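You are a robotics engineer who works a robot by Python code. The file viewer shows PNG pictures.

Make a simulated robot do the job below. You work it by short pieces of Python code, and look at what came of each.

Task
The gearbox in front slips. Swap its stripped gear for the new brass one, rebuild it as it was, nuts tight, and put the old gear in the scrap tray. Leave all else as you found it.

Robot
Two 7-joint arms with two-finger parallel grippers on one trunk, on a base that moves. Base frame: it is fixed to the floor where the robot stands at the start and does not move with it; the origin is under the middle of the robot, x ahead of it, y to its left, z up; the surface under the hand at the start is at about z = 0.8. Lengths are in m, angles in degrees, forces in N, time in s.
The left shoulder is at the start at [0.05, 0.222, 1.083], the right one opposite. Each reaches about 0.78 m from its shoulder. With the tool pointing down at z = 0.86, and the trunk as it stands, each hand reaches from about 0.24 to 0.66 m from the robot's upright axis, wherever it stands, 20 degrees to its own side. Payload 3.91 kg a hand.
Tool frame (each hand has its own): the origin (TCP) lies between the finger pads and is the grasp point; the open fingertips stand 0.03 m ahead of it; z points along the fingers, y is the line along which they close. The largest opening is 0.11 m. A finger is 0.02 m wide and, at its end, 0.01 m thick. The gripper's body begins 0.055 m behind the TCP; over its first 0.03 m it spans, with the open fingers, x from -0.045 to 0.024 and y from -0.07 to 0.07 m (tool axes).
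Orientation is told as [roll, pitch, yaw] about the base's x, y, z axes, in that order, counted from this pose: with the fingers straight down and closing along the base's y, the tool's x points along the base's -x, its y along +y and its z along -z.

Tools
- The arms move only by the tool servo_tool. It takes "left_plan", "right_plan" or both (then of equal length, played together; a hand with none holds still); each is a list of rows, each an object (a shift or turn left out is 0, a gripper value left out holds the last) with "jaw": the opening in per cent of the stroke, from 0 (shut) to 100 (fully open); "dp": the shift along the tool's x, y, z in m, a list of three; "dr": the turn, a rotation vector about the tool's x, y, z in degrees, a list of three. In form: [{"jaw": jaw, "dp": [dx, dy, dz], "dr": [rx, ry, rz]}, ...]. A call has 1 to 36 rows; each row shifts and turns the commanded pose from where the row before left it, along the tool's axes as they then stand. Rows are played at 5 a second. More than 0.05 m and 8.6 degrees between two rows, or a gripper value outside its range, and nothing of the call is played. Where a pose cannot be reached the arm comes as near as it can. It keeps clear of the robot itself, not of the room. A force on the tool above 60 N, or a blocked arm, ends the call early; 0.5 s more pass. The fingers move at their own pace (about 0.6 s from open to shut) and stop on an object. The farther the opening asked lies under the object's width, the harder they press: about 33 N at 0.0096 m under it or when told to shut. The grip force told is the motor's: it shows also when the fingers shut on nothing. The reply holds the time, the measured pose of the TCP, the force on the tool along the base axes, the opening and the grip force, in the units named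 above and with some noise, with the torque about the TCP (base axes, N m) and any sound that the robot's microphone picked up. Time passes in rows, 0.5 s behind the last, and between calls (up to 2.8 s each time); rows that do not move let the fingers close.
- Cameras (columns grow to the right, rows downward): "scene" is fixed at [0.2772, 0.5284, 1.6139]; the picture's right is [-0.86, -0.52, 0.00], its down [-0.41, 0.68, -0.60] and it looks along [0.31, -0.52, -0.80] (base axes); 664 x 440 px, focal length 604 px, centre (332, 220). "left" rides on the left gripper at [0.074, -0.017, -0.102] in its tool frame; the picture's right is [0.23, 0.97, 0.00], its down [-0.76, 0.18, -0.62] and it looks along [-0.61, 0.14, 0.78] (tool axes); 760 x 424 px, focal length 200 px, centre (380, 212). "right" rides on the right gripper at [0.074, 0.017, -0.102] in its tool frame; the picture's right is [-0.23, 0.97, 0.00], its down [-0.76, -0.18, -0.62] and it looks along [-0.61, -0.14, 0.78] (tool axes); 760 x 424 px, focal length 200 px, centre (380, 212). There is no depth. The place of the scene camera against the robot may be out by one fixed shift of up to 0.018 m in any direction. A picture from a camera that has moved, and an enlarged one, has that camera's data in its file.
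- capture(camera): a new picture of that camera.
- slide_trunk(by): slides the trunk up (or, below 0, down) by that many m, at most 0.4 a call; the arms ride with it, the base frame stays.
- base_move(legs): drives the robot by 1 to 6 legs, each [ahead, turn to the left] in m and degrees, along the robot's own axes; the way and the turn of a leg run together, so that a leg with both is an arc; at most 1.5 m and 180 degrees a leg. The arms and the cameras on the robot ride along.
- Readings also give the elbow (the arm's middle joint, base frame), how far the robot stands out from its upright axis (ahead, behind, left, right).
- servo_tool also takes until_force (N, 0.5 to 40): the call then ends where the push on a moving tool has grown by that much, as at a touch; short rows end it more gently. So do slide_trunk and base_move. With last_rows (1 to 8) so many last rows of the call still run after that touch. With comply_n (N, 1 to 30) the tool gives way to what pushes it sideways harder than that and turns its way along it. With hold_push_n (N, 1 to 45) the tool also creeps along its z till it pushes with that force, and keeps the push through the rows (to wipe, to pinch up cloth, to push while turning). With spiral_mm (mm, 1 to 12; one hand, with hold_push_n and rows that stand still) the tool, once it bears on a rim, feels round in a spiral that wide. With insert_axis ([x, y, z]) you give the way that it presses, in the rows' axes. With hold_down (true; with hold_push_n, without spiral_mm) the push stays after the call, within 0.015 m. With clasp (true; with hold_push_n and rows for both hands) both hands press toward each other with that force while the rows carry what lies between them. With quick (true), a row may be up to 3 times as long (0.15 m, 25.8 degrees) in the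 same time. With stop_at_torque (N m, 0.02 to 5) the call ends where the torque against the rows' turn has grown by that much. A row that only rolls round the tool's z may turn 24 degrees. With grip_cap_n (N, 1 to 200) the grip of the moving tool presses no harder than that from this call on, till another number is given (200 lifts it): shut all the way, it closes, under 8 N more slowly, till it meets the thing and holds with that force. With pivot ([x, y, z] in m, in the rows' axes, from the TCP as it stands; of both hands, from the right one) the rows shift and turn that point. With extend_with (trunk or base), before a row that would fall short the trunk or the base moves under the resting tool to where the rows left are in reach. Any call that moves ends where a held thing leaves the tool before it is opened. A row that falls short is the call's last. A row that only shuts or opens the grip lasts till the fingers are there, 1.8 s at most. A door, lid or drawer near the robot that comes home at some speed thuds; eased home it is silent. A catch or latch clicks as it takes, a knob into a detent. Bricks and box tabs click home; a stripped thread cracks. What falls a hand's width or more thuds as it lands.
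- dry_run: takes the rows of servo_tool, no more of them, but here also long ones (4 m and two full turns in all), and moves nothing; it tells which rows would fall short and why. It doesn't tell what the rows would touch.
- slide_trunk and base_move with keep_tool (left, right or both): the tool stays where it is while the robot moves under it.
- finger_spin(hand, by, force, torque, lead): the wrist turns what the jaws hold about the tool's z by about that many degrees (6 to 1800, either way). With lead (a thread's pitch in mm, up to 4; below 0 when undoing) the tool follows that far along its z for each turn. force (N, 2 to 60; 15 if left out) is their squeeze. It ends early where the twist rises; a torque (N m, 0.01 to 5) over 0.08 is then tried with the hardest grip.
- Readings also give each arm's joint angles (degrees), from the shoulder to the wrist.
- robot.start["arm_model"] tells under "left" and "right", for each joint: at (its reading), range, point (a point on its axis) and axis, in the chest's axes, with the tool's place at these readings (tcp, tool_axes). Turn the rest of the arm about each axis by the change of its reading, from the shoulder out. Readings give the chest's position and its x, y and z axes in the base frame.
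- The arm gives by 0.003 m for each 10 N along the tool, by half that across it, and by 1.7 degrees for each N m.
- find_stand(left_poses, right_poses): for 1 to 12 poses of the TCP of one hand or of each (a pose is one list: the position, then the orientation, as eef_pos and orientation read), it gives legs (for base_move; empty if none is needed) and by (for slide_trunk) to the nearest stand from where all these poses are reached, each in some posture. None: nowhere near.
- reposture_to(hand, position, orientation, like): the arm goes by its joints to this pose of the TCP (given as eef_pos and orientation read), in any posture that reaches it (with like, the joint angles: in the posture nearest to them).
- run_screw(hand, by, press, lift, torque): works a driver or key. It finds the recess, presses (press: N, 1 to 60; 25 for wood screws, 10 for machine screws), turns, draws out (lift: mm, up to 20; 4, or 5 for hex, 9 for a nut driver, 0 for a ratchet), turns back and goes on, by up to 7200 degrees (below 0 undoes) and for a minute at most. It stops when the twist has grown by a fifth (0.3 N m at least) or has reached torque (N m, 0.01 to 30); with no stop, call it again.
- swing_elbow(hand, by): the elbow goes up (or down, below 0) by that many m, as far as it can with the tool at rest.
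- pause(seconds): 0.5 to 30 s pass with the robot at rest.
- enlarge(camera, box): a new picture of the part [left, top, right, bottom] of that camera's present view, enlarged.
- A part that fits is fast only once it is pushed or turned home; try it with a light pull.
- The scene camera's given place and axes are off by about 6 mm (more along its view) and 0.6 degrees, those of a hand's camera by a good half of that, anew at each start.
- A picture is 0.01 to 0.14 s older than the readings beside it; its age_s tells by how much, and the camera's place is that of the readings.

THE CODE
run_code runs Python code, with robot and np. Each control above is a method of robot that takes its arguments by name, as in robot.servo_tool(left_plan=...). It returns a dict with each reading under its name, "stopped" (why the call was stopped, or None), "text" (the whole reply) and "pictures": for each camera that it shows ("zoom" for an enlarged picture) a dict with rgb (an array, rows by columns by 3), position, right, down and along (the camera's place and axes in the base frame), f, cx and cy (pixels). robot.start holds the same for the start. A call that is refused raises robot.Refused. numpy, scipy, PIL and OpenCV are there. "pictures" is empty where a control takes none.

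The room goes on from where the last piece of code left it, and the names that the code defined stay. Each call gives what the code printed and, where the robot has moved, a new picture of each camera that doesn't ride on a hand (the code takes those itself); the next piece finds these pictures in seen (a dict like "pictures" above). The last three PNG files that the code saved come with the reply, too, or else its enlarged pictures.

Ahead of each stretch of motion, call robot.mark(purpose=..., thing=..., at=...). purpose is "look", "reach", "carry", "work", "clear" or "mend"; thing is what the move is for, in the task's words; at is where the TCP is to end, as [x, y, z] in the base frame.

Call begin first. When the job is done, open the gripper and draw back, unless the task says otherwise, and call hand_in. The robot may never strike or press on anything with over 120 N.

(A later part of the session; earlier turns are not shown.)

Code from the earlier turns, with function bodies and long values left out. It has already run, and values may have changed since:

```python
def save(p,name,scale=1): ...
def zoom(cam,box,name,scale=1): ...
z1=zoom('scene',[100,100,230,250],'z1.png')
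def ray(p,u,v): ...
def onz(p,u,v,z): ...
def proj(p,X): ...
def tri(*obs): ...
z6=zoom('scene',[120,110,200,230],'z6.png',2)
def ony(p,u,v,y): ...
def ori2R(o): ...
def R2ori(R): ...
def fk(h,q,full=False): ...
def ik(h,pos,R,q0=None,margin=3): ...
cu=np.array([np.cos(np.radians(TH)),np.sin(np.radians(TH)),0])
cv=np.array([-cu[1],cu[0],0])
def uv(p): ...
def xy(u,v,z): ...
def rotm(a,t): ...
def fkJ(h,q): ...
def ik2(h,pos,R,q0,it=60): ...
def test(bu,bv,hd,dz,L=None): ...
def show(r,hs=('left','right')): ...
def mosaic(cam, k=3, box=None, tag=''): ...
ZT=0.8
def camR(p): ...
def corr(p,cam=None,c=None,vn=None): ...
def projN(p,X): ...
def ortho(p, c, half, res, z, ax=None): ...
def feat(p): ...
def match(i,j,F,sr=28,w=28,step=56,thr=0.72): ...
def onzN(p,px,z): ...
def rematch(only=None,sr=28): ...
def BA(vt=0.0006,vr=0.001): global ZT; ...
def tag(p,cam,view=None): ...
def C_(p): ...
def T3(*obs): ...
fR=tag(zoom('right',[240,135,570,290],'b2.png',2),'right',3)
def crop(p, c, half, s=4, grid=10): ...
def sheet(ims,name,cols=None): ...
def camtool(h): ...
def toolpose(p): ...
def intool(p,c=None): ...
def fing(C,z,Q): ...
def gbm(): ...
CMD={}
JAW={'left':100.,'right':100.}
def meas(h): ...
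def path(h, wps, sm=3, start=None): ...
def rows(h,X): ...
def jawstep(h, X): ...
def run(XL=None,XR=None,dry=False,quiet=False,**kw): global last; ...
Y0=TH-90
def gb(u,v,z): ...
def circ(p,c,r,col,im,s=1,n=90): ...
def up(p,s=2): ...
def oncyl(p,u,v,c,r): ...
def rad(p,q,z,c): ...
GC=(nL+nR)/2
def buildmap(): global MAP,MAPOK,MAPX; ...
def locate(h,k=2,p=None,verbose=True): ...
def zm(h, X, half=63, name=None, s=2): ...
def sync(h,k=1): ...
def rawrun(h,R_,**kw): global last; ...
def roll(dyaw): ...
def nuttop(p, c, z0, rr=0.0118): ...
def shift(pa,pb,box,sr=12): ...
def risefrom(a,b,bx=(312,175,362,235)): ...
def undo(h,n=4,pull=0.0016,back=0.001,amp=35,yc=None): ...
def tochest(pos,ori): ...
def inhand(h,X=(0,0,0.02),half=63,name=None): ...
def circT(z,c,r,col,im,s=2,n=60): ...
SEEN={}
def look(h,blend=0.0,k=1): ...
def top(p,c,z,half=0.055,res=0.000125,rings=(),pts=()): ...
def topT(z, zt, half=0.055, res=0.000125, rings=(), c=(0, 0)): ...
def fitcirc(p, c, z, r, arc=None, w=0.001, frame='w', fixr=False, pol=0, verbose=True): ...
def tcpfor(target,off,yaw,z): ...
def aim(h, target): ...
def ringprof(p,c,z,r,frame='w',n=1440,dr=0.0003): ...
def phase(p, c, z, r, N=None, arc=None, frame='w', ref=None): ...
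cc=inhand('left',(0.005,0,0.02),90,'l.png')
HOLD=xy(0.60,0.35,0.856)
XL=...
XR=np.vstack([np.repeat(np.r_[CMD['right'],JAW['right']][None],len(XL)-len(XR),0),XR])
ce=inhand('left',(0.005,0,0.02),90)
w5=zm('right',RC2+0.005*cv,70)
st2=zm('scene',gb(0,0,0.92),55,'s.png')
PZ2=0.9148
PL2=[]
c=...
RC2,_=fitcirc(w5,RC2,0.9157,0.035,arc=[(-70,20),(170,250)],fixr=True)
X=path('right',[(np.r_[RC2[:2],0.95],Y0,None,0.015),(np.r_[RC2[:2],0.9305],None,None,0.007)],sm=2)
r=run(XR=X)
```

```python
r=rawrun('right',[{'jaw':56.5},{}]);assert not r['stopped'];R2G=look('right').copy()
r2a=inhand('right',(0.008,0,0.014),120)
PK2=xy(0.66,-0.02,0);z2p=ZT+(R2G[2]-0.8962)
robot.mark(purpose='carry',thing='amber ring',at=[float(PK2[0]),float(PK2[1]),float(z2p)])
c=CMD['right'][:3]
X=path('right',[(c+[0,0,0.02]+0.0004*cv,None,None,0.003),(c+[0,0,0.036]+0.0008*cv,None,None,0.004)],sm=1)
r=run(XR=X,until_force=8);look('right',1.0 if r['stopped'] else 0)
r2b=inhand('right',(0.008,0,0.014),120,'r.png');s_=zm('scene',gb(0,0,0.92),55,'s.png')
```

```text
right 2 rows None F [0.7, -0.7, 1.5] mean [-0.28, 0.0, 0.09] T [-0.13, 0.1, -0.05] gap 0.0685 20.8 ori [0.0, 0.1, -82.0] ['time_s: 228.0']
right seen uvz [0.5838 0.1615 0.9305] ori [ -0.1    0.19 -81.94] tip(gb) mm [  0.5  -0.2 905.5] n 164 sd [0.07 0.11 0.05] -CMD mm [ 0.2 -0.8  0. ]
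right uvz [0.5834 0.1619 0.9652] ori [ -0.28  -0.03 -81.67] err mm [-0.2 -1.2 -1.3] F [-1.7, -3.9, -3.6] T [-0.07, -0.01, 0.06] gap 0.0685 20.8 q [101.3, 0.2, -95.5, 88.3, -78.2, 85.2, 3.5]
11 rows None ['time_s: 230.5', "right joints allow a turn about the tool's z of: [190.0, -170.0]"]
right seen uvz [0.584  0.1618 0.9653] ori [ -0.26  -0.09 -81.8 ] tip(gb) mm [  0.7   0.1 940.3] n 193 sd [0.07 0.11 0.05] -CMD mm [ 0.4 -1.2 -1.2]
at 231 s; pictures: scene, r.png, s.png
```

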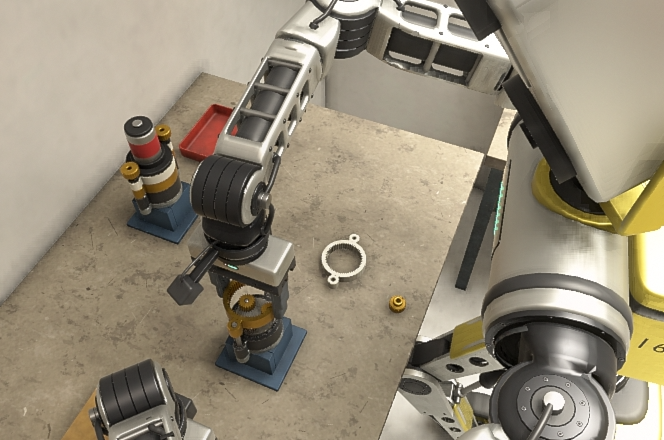

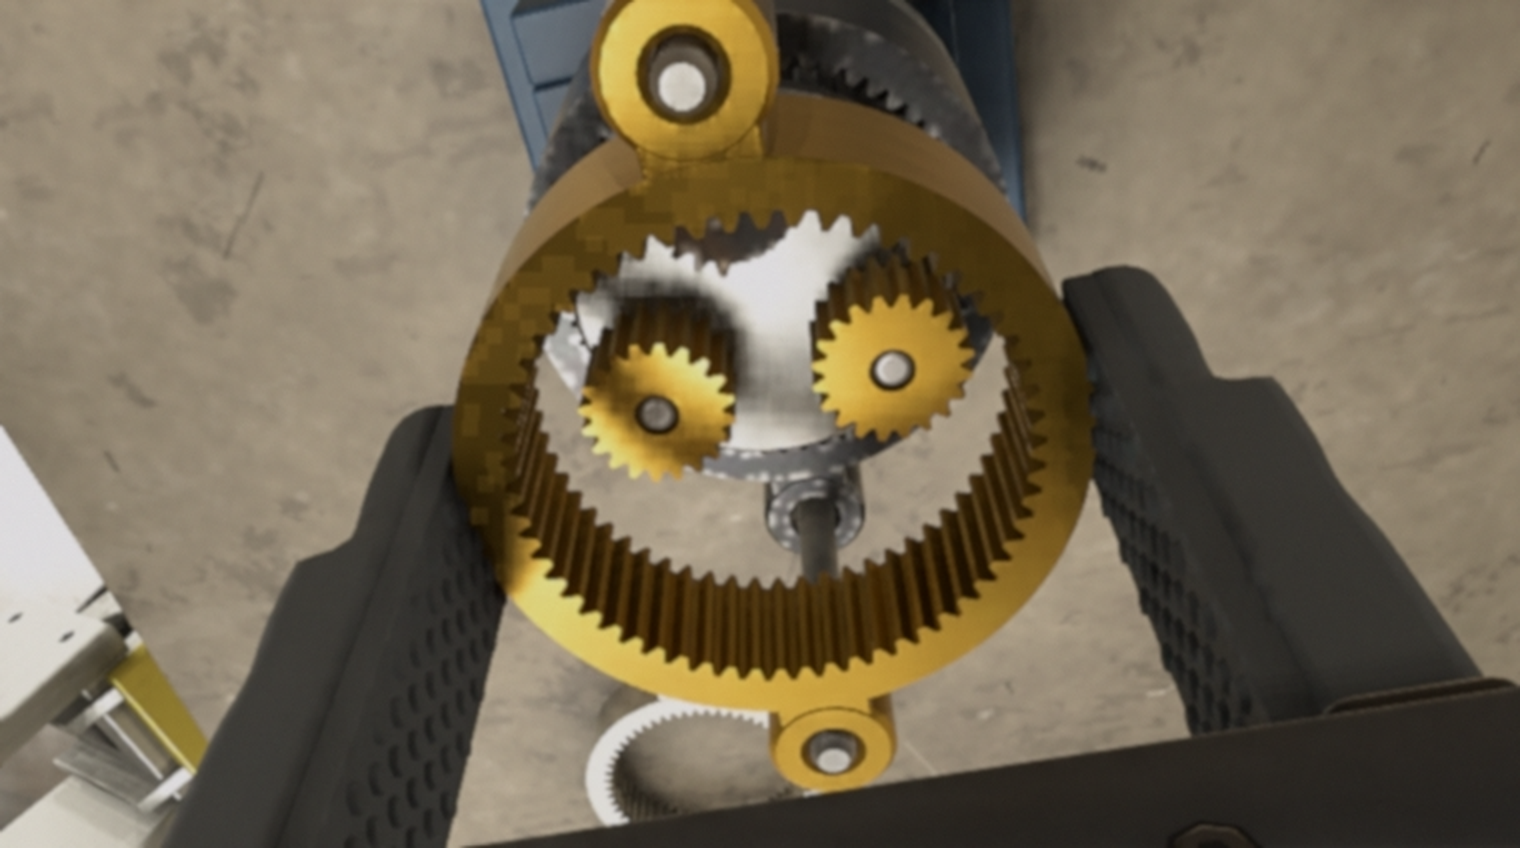

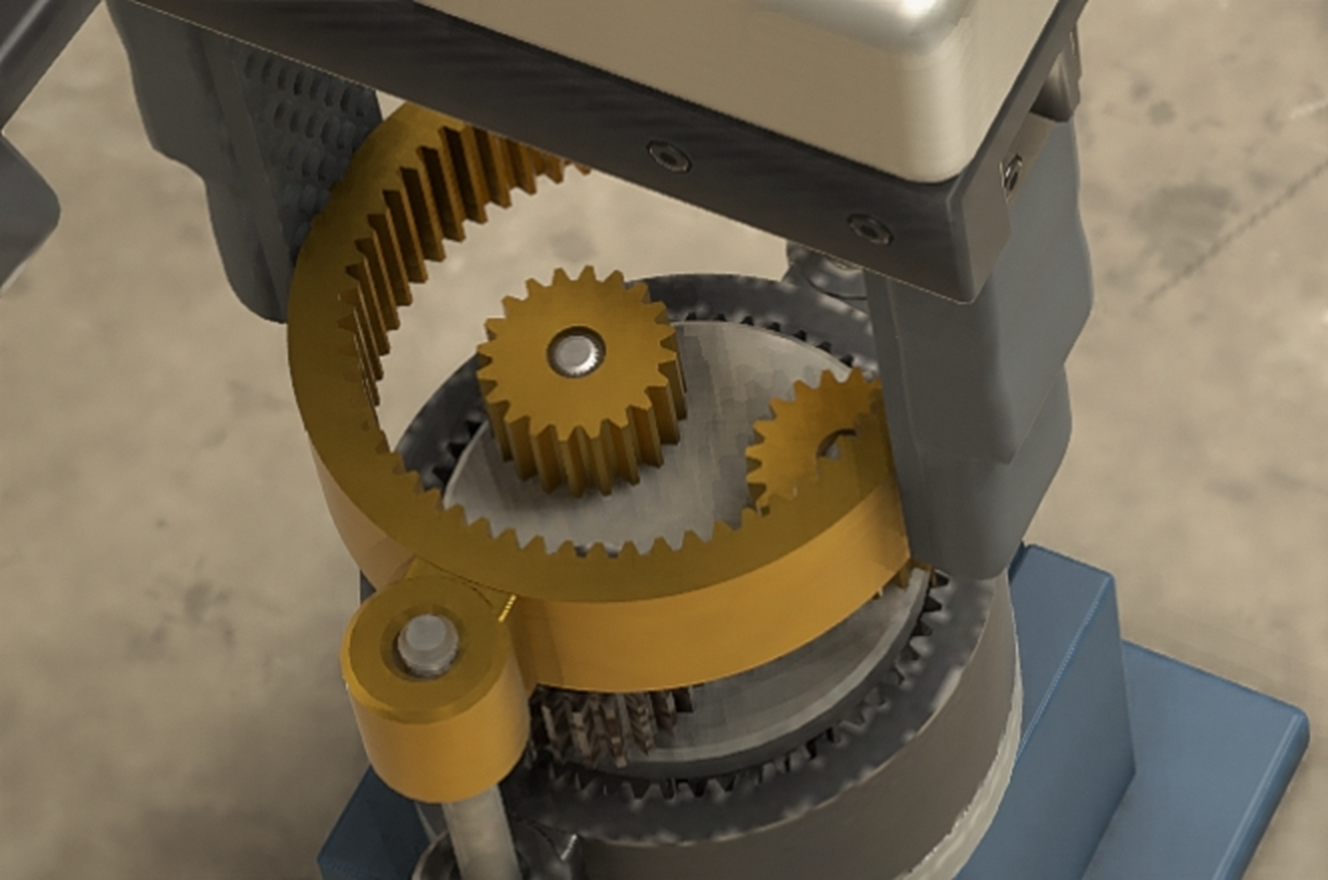

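```python
c=CMD['right'][:3]-0.0007*cv
r=run(XR=path('right',[(c+[0,0,0.004],None,None,0.004),(c+[0,0,0.026],None,None,0.0045)],sm=1),until_force=8);assert not r['stopped']
c=CMD['right'][:3]
XR=path('right',[(c+[0,0,0.016],None,None,0.008),(xy(0.62,0.04,1.005),None,None,0.022),(PK2+[0,0,0.90],None,None,0.022),(PK2+[0,0,z2p+0.007],None,None,0.015)])
r=run(XR=XR);assert not r['stopped'];look('right')
r=run(XR=path('right',[(aim('right',np.r_[SEEN['right'][:2],z2p-0.003]),None,None,0.002)],sm=1),until_force=4);look('right',1.0);print('expected',z2p)
r2c=inhand('right',(0.008,0,0.014),120,'r.png');print(shift(r2b,r2c,(380,355,445,400),10))
st3=zm('scene',gb(0,0,0.91),55,'s.png')
```

```text
right uvz [0.583  0.1615 0.9918] ori [ -0.09   0.18 -81.8 ] err mm [-0.7 -0.8 -0.7] F [0.8, 0.1, -2.7] T [0.0, -0.02, -0.02] gap 0.0685 20.8 q [103.7, 0.5, -93.1, 87.7, -76.1, 87.5, 3.3]
6 rows None ['time_s: 232.1', "right joints allow a turn about the tool's z of: [200.0, -170.0]"]
right uvz [ 0.6585 -0.0216  0.8401] ori [ -0.15   0.23 -81.94] err mm [-1.5 -1.6 -0.4] F [-0.3, 0.6, -3.1] T [0.0, 0.01, -0.01] gap 0.0685 20.5 q [88.0, 31.8, -104.4, 100.3, -94.4, 75.0, -14.0]
20 rows None ['time_s: 236.5', "right joints allow a turn about the tool's z of: [180.0, -150.0]"]
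right seen uvz [ 0.6595 -0.0207  0.8406] ori [ -0.14   0.24 -81.9 ] tip(gb) mm [  76.2 -182.3  815.6] n 67 sd [0.06 0.06 0.05] -CMD mm [-0.5 -0.7  0. ]
right uvz [ 0.6601 -0.0208  0.8337] ori [ -0.16   0.23 -81.77] err mm [ 0.1 -0.8  3.2] F [0.0, 0.3, -1.8] T [0.02, 0.01, 0.01] gap 0.0685 20.8 q [87.1, 31.4, -104.7, 99.6, -95.1, 74.4, -14.1]
6 rows stopped in row 6 (right hand): the force on the tool changed by as much as was asked; the commanded pose now lies on the row's line, as far along as the tool got ['time_s: 238.3', "right joints allow a turn about the tool's z of: [190.0, -150.0]", "stopped in row 6 (right hand): the force on the tool changed by as much as was asked; the commanded pose now lies on the row's line, as far along as the tool got"]
right seen uvz [ 0.6605 -0.02    0.8332] ori [ -0.11   0.24 -81.94] tip(gb) mm [  77.2 -181.5  808.2] n 62 sd [0.06 0.06 0.05] -CMD mm [ 0.3  0.9 -0.5]
expected 0.8335730649992126
[0.01 0.69 0.65]
at 238 s; pictures: scene, r.png, s.png
```

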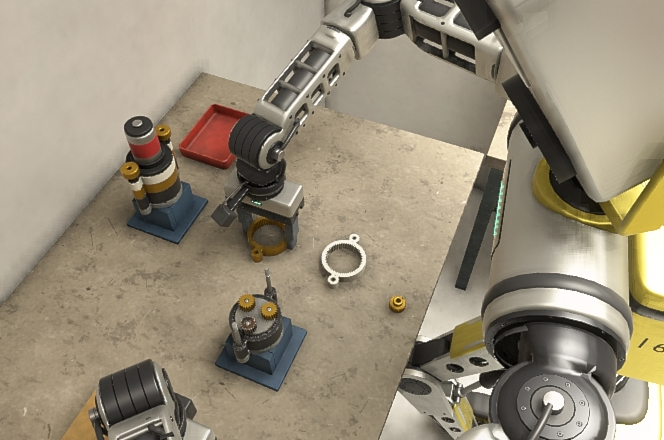

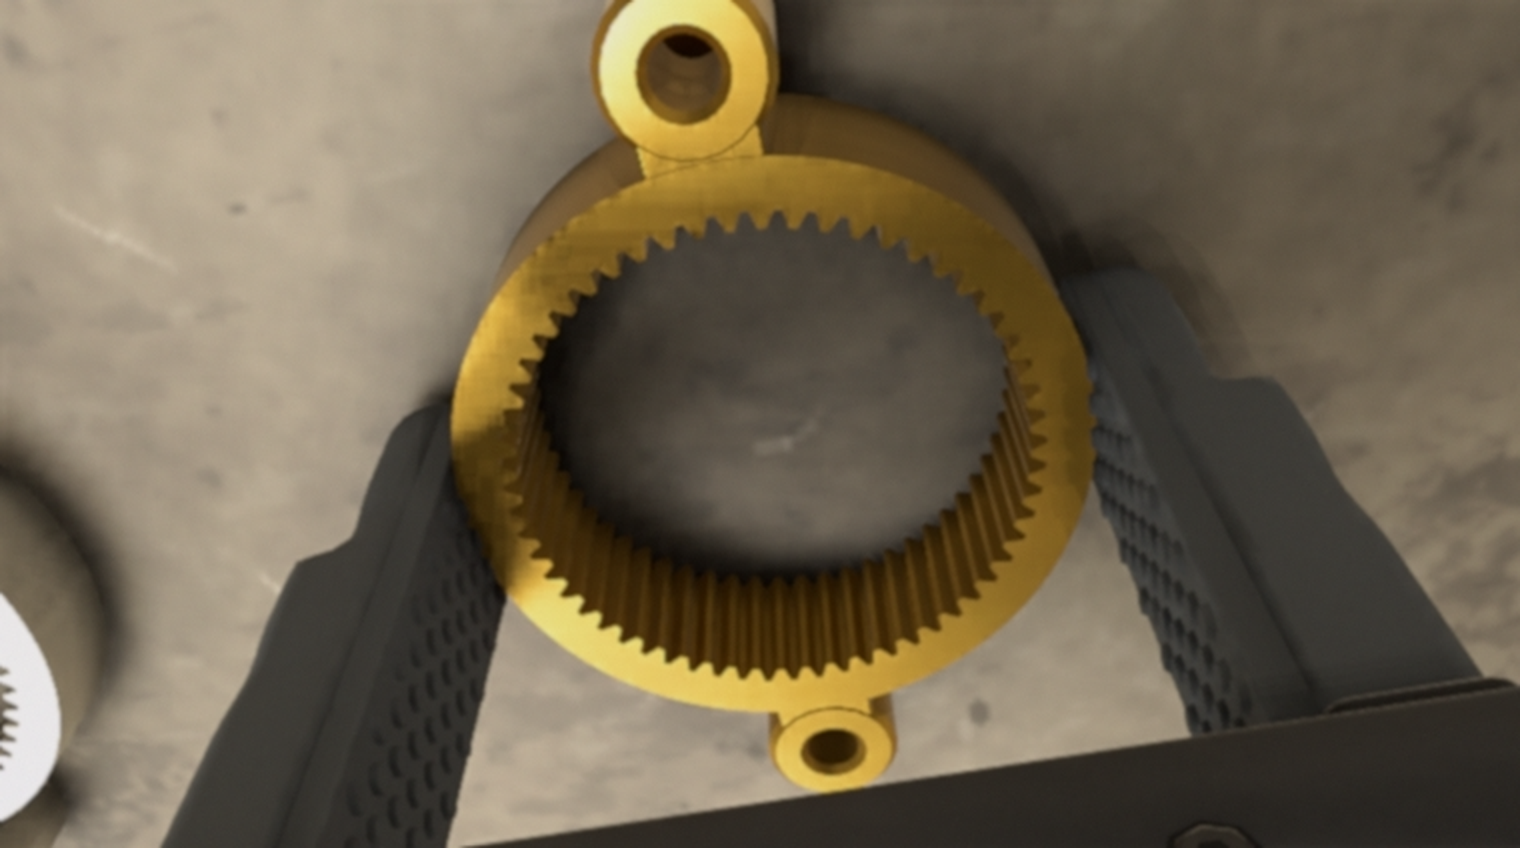

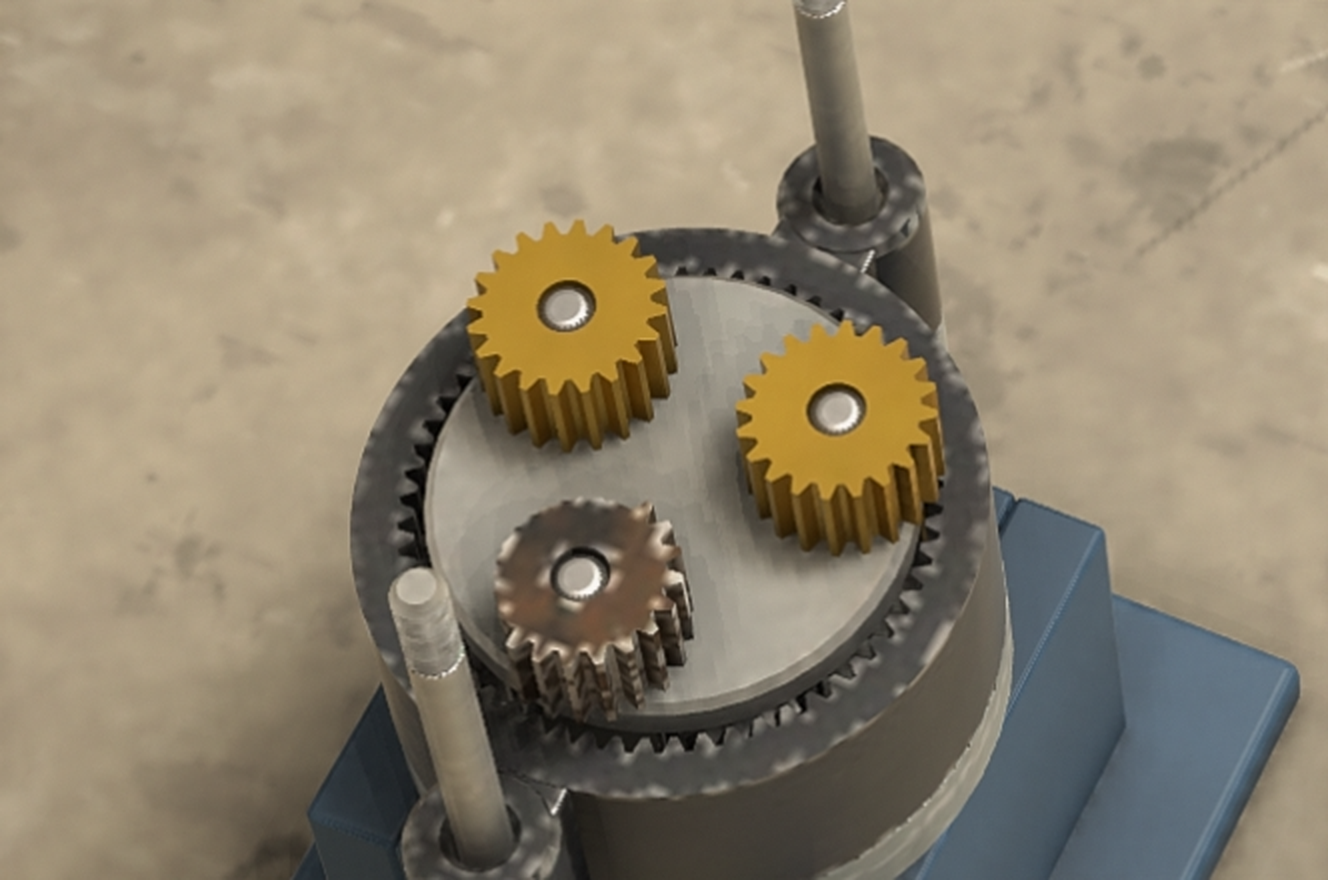

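```python
robot.mark(purpose='clear',thing='amber ring',at=[float(PK2[0]),float(PK2[1]),0.88])
r=rawrun('right',[{'jaw':74}]);assert not r['stopped'];R2P=look('right').copy()
r2d=inhand('right',(0.008,0,0.014),120);print('after release',shift(r2c,r2d,(380,355,445,400),10))
OG,_=fitcirc(st3,PL2[0],PZ2,0.0031,w=0.0006,pol=1);OG=OG+0.0001*cu-0.0001*cv
YG=Y0-14
XR=path('right',[(PK2+[0,0,0.875],None,None,0.018),(xy(0.63,0.05,0.99),None,30,0.035),(np.r_[OG[:2],1.005]-0.02*cv,YG,None,0.03),(np.r_[OG[:2],0.985],YG,None,0.015),(np.r_[OG[:2],0.96],YG,None,0.012)])
X2=path('right',[(np.r_[OG[:2],0.9346],YG,None,0.008)],start=XR[-1,:6],sm=1);X2[:,6]=30
run(XR=np.vstack([XR,X2]),dry=True);print(np.round([np.r_[uv(a[:3]),a[6]] for a in XR],3))
```

```text
right 1 rows None F [0.4, 0.4, 0.7] mean [-0.01, 0.21, -0.55] T [0.01, -0.01, 0.0] gap 0.0818 0.0 ori [-0.1, 0.1, -82.0] ['time_s: 238.8']
right seen uvz [ 0.6606 -0.0199  0.8333] ori [ -0.09   0.25 -81.95] tip(gb) mm [  77.4 -181.5  808.3] n 60 sd [0.06 0.06 0.05] -CMD mm [0.2 0.1 0.1]
after release [-0.66  0.07  1.  ]
circle [ -0.84  19.97 914.8 ] r 3.2 inl 0.69
21 rows: every row is in reach
[[ 0.66  -0.02   0.839 74.   ]
 [ 0.66  -0.02   0.85  74.   ]
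 [ 0.659 -0.017  0.87  71.99 ]
 [ 0.655 -0.008  0.892 66.432]
 [ 0.649  0.007  0.919 57.325]
 [ 0.641  0.023  0.946 46.679]
 [ 0.634  0.042  0.971 37.571]
 [ 0.624  0.063  0.987 32.011]
 [ 0.614  0.087  0.995 30.   ]
 [ 0.603  0.114  0.999 30.   ]
 [ 0.592  0.139  1.001 30.   ]
 [ 0.586  0.159  1.    30.   ]
 [ 0.583  0.173  0.993 30.   ]
 [ 0.583  0.179  0.983 30.   ]
 [ 0.583  0.182  0.971 30.   ]
 [ 0.583  0.182  0.964 30.   ]
 [ 0.583  0.182  0.96  30.   ]]
at 239 s; pictures: scene, 485_zoom.png
```

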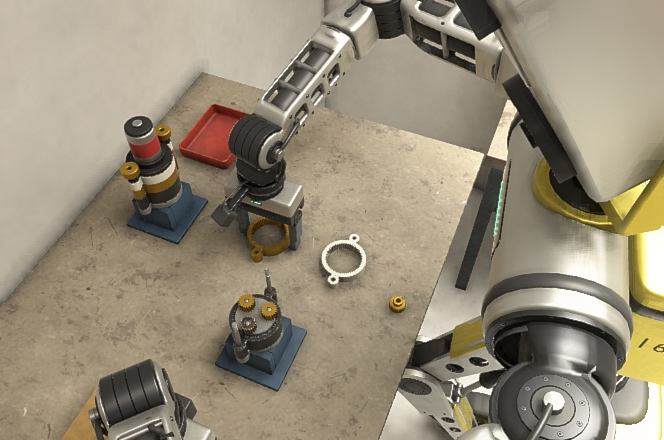

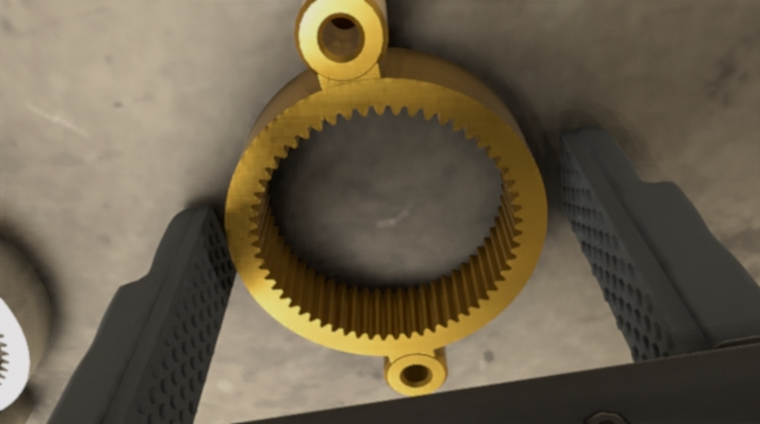

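```python
XR[:4,6]=74
robot.mark(purpose='reach',thing='stripped gear',at=[float(OG[0]),float(OG[1]),0.9346])
r=run(XR=XR);assert not r['stopped'];look('right')
w6=zm('right',OG,63,'r.png');OG2,_=fitcirc(w6,OG,PZ2,0.0031,w=0.0006,pol=1)
zm('scene',xy(0.61,0.28,1.02),110,'s.png');print(r['left_force'],r['left_finger_gap'])
```

```text
right uvz [0.5822 0.1816 0.9589] ori [  0.39  -0.11 -96.32] err mm [-0.3  0.  -1.1] F [-0.6, -0.4, 0.7] T [-0.03, 0.01, -0.02] gap 0.0329 0.0 q [99.8, -3.8, -95.5, 84.2, -79.9, 85.2, 18.2]
17 rows None ['time_s: 242.6', "right joints allow a turn about the tool's z of: [160.0, -190.0]"]
right seen uvz [0.5831 0.1822 0.9584] ori [  0.37  -0.05 -96.36] tip(gb) mm [ -0.   20.4 933.4] n 193 sd [0.07 0.07 0.04] -CMD mm [ 0.6  0.6 -1.6]
circle [ -0.77  19.93 914.8 ] r 3.19 inl 0.92
[-0.1, 0.6, -1.3] 0.0533
at 243 s; pictures: scene, r.png, s.png
```

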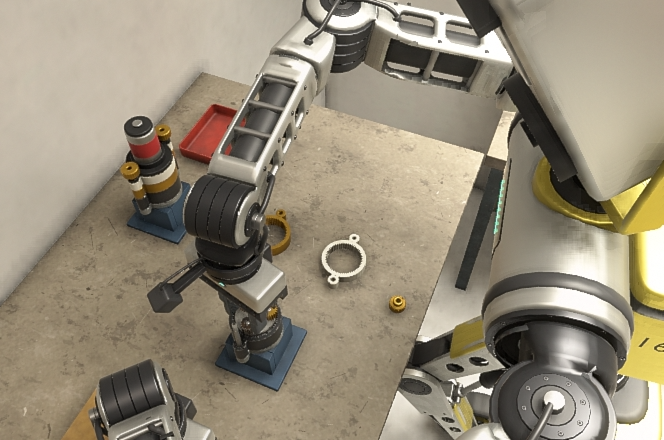

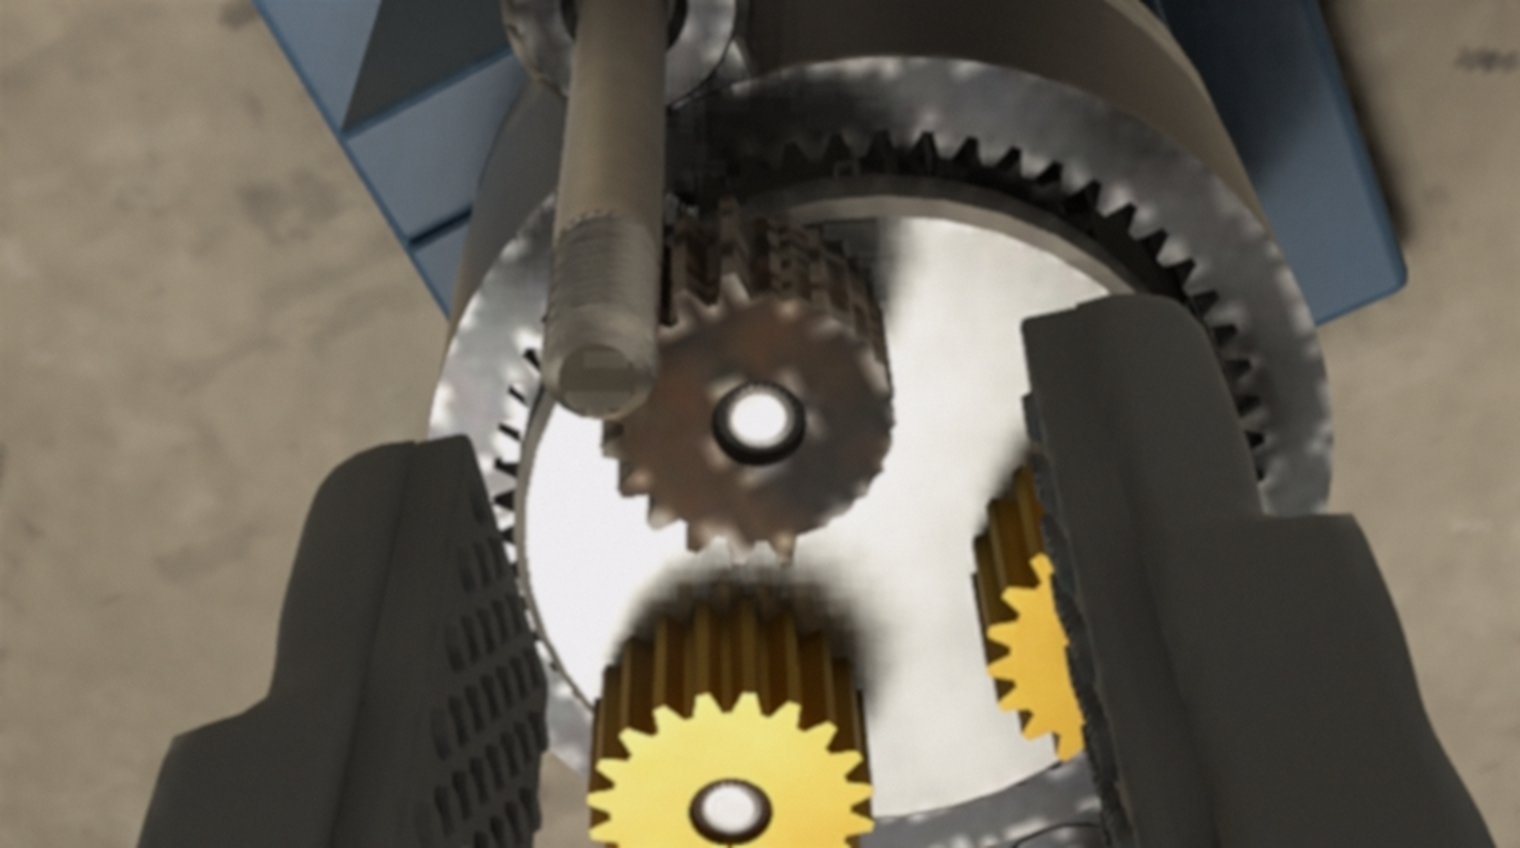

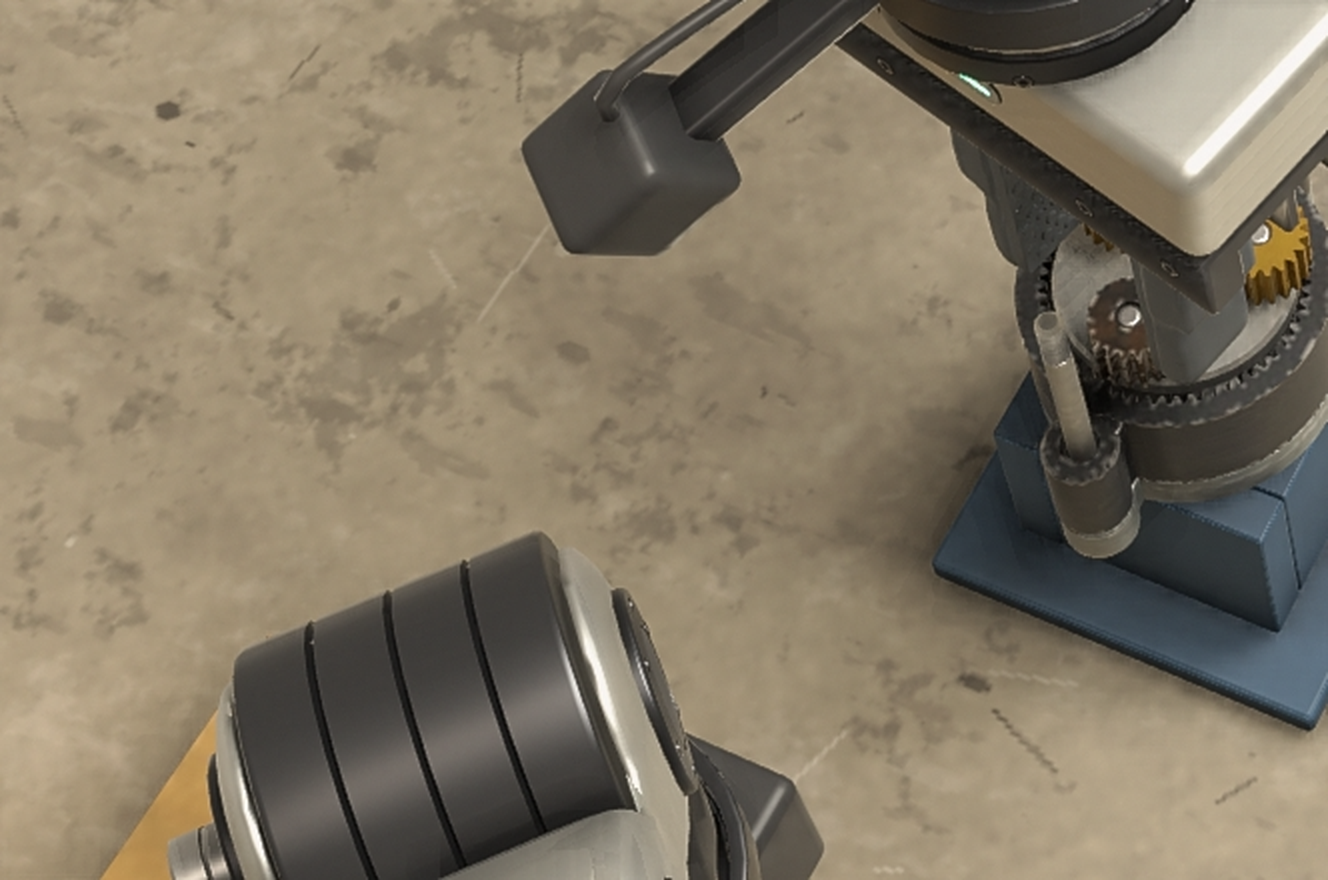

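```python
r=run(XR=path('right',[(aim('right',np.r_[OG2[:2],0.9348]),None,None,0.005)],sm=2),until_force=4);look('right',1.0 if r['stopped'] else 0)
assert SEEN['right'][2]<0.937
r=rawrun('right',[{'jaw':13.5},{}]);assert not r['stopped'];OGG=look('right').copy()
oa=inhand('right',(0,0,0.02),63)
DROP=xy(0.825,-0.165,0)
robot.mark(purpose='carry',thing='stripped gear',at=[float(DROP[0]),float(DROP[1]),0.838])
r=run(XR=path('right',[(CMD['right'][:3]+[0,0,0.021],None,None,0.003)],sm=1),until_force=5);look('right',1.0 if r['stopped'] else 0)
ob=inhand('right',(0,0,0.02),63,'r.png');print(shift(oa,ob,(340,180,420,250)))
tr=zm('scene',xy(0.83,-0.17,0.81),60,'s.png')
```

```text
right uvz [0.5828 0.1813 0.9365] ori [  0.39  -0.01 -96.29] err mm [0.9 0.4 0.1] F [0.5, 0.0, 0.4] T [0.0, 0.04, 0.03] gap 0.0329 0.0 q [97.7, -3.9, -97.5, 84.7, -81.9, 83.0, 18.7]
6 rows None ['time_s: 244.3', "right joints allow a turn about the tool's z of: [170.0, -190.0]"]
right seen uvz [0.5823 0.1818 0.9357] ori [  0.39  -0.03 -96.37] tip(gb) mm [ -0.8  20.1 910.7] n 173 sd [0.08 0.08 0.04] -CMD mm [ 0.4  0.8 -0.7]
right 2 rows None F [0.2, -0.5, -0.8] mean [0.08, -0.12, -0.13] T [-0.03, 0.02, 0.03] gap 0.0181 10.9 ori [0.4, -0.1, -96.4] ['time_s: 245.0']
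right seen uvz [0.5825 0.182  0.9355] ori [  0.39  -0.02 -96.37] tip(gb) mm [ -0.6  20.2 910.5] n 186 sd [0.07 0.08 0.04] -CMD mm [ 0.6  1.  -0.9]
right uvz [0.582  0.1805 0.9562] ori [  0.26  -0.07 -96.27] err mm [ 0.1 -0.4 -1.1] F [0.3, -0.6, -0.3] T [0.01, 0.0, 0.01] gap 0.0181 10.7 q [99.5, -3.6, -95.7, 84.5, -80.2, 85.0, 18.3]
7 rows None ['time_s: 246.8', "right joints allow a turn about the tool's z of: [170.0, -190.0]"]
right seen uvz [0.5831 0.1813 0.9556] ori [  0.36  -0.02 -96.38] tip(gb) mm [ -0.   19.6 930.6] n 200 sd [0.07 0.08 0.04] -CMD mm [ 1.2  0.3 -1.8]
(-12, -12, -0.07184918224811554)
at 247 s; pictures: scene, r.png, s.png
```

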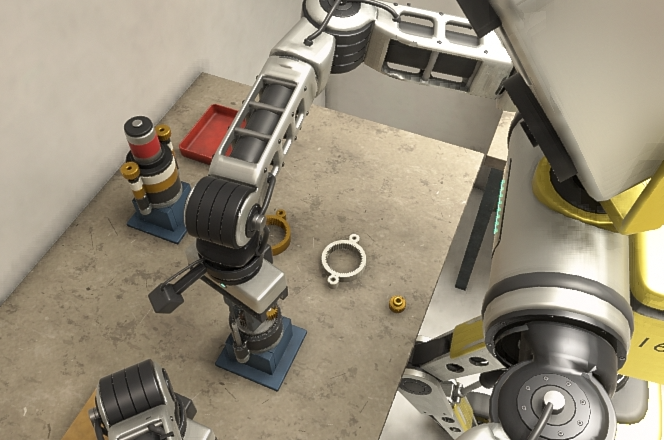

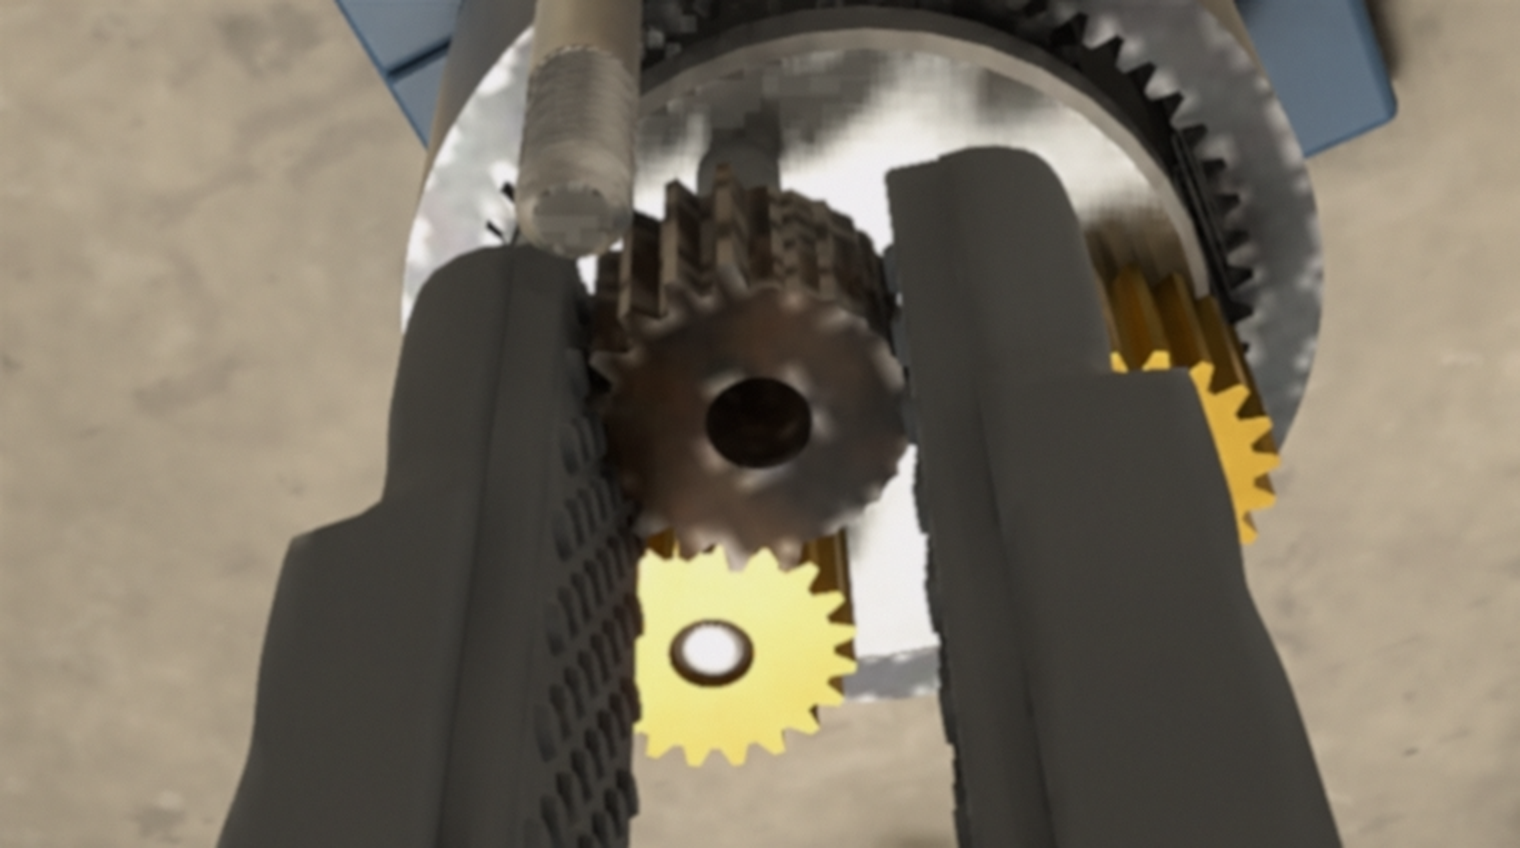

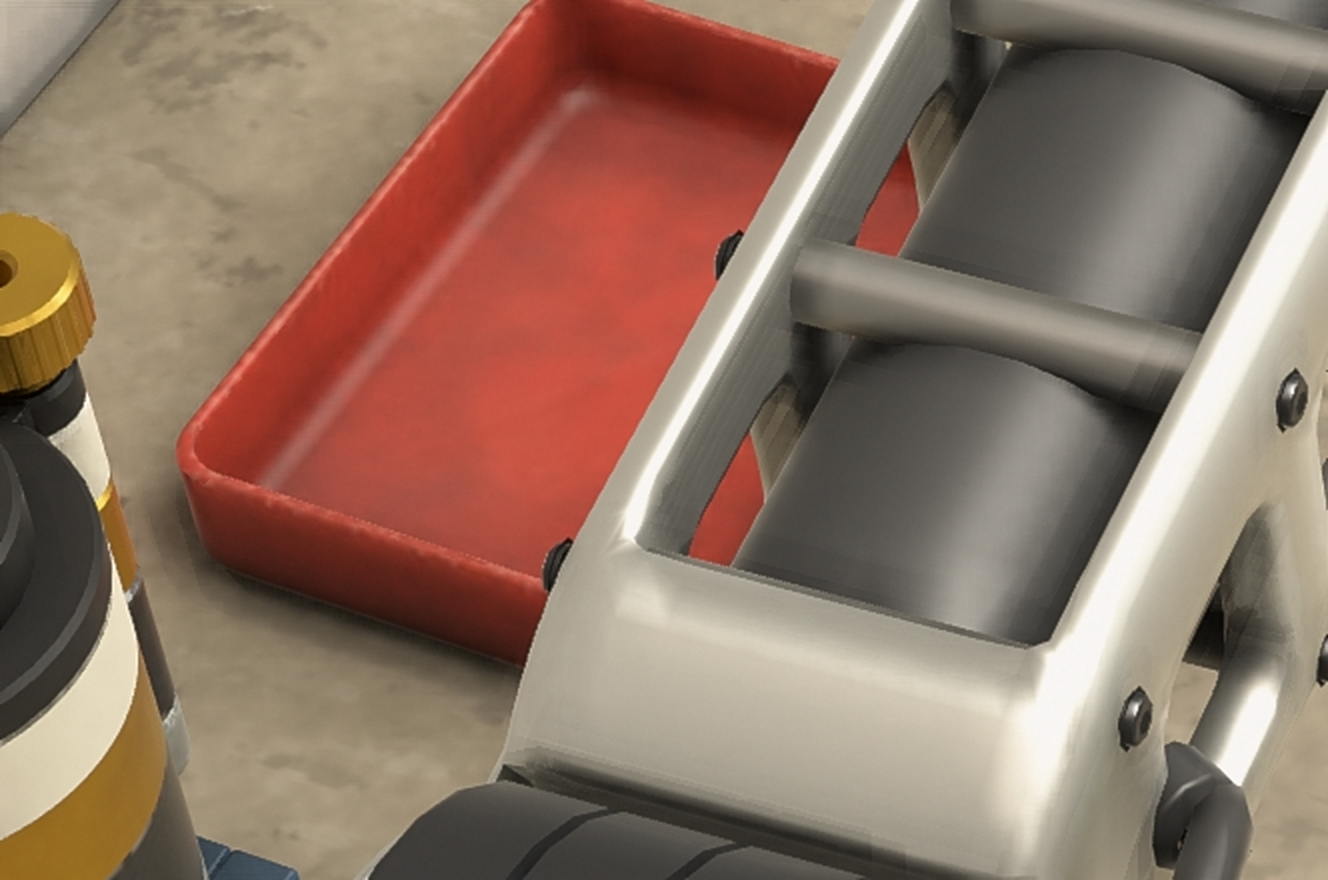

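```python
print(T3((z1,603,47),(fR,68/2,381/2)))
print([uv(onz(corr(z1),*q,0.821)) for q in [(472,11),(603,47),(515,187),(374,137)]])
print('other gearbox nut',uv(onz(corr(z6),676/2,145/2,0.9576)))
DROP=xy(0.832,-0.195,0);YD=-70
JAW['right']=13.5
c=CMD['right'][:3]
XR=path('right',[(np.r_[c[:2],0.998],None,None,0.012),(xy(0.64,0.05,1.0),-88,None,0.022),(xy(0.78,-0.15,0.92),YD,None,0.028),(DROP+[0,0,0.885],YD,None,0.02),(DROP+[0,0,0.848],None,None,0.012)])
XR[:,6]=11.5
run(XR=XR,dry=True);print(np.round([np.r_[uv(a[:3]),a[5]] for a in XR],3))
```

```text
(array([ 0.8061, -0.1174,  0.8497]), array([ 0.7827, -0.2257,  0.8497]), [array([0.6, 1.4]), array([-0.4,  0.9])])
[array([ 0.8952, -0.2508,  0.821 ]), array([ 0.8003, -0.2534,  0.821 ]), array([ 0.7935, -0.1235,  0.821 ]), array([ 0.8938, -0.1268,  0.821 ])]
other gearbox nut [ 0.8421 -0.0424  0.9576]
29 rows: every row is in reach
[[  0.582   0.181   0.961 -96.2  ]
 [  0.582   0.181   0.969 -96.2  ]
 [  0.582   0.181   0.98  -96.2  ]
 [  0.583   0.178   0.99  -96.004]
 [  0.588   0.168   0.996 -95.403]
 [  0.595   0.152   0.998 -94.398]
 [  0.603   0.133   0.999 -93.185]
 [  0.612   0.113   0.999 -91.972]
 [  0.62    0.094   0.999 -90.759]
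 [  0.629   0.075   1.    -89.546]
 [  0.639   0.055   0.998 -88.169]
 [  0.651   0.035   0.993 -86.566]
 [  0.665   0.014   0.986 -84.738]
 [  0.68   -0.007   0.977 -82.847]
 [  0.695  -0.028   0.969 -80.957]
 [  0.709  -0.049   0.96  -79.067]
 [  0.724  -0.07    0.952 -77.176]
 [  0.739  -0.091   0.943 -75.286]
 [  0.754  -0.112   0.935 -73.395]
 [  0.768  -0.133   0.927 -71.634]
 [  0.782  -0.15    0.918 -70.502]
 [  0.796  -0.164   0.909 -70.   ]
 [  0.809  -0.175   0.901 -70.   ]
 [  0.821  -0.185   0.892 -70.   ]
 [  0.829  -0.192   0.882 -70.   ]
 [  0.832  -0.195   0.871 -70.   ]
 [  0.832  -0.195   0.86  -70.   ]
 [  0.832  -0.195   0.852 -70.   ]
 [  0.832  -0.195   0.848 -70.   ]]
at 247 s; pictures: scene
```

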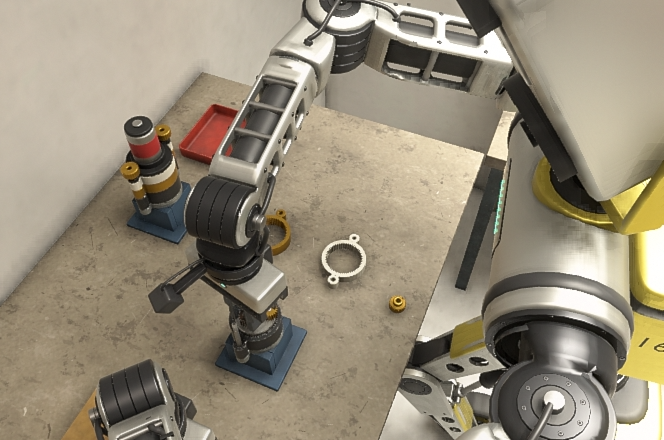

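```python
XR[-8:,:3]+=np.linspace(0,0.004,8)[:,None]*cu
robot.mark(purpose='carry',thing='stripped gear',at=[float(XR[-1,0]),float(XR[-1,1]),0.836])
r=run(XR=XR);assert not r['stopped'];look('right')
oc=inhand('right',(0,0,0.02),150,'r.png')
pin=zm('scene',OG,35,'s.png')
assert r['right_finger_gap']>0.016
```

```text
right uvz [ 0.8352 -0.1972  0.8497] ori [ -0.05  -0.22 -70.47] err mm [-0.8 -2.2  1.7] F [0.2, -0.5, 0.6] T [0.0, 0.02, 0.01] gap 0.018 19.1 q [84.5, 33.5, -97.4, 51.4, -87.3, 79.0, -76.8]
29 rows None ['time_s: 253.0', "right joints allow a turn about the tool's z of: [250.0, -90.0]"]
right seen uvz [ 0.8348 -0.1946  0.8483] ori [ -0.03  -0.1  -70.45] tip(gb) mm [ 251.6 -356.3  823.3] n 87 sd [0.08 0.11 0.07] -CMD mm [-1.2  0.4  0.3]
at 253 s; pictures: scene, r.png, s.png
```

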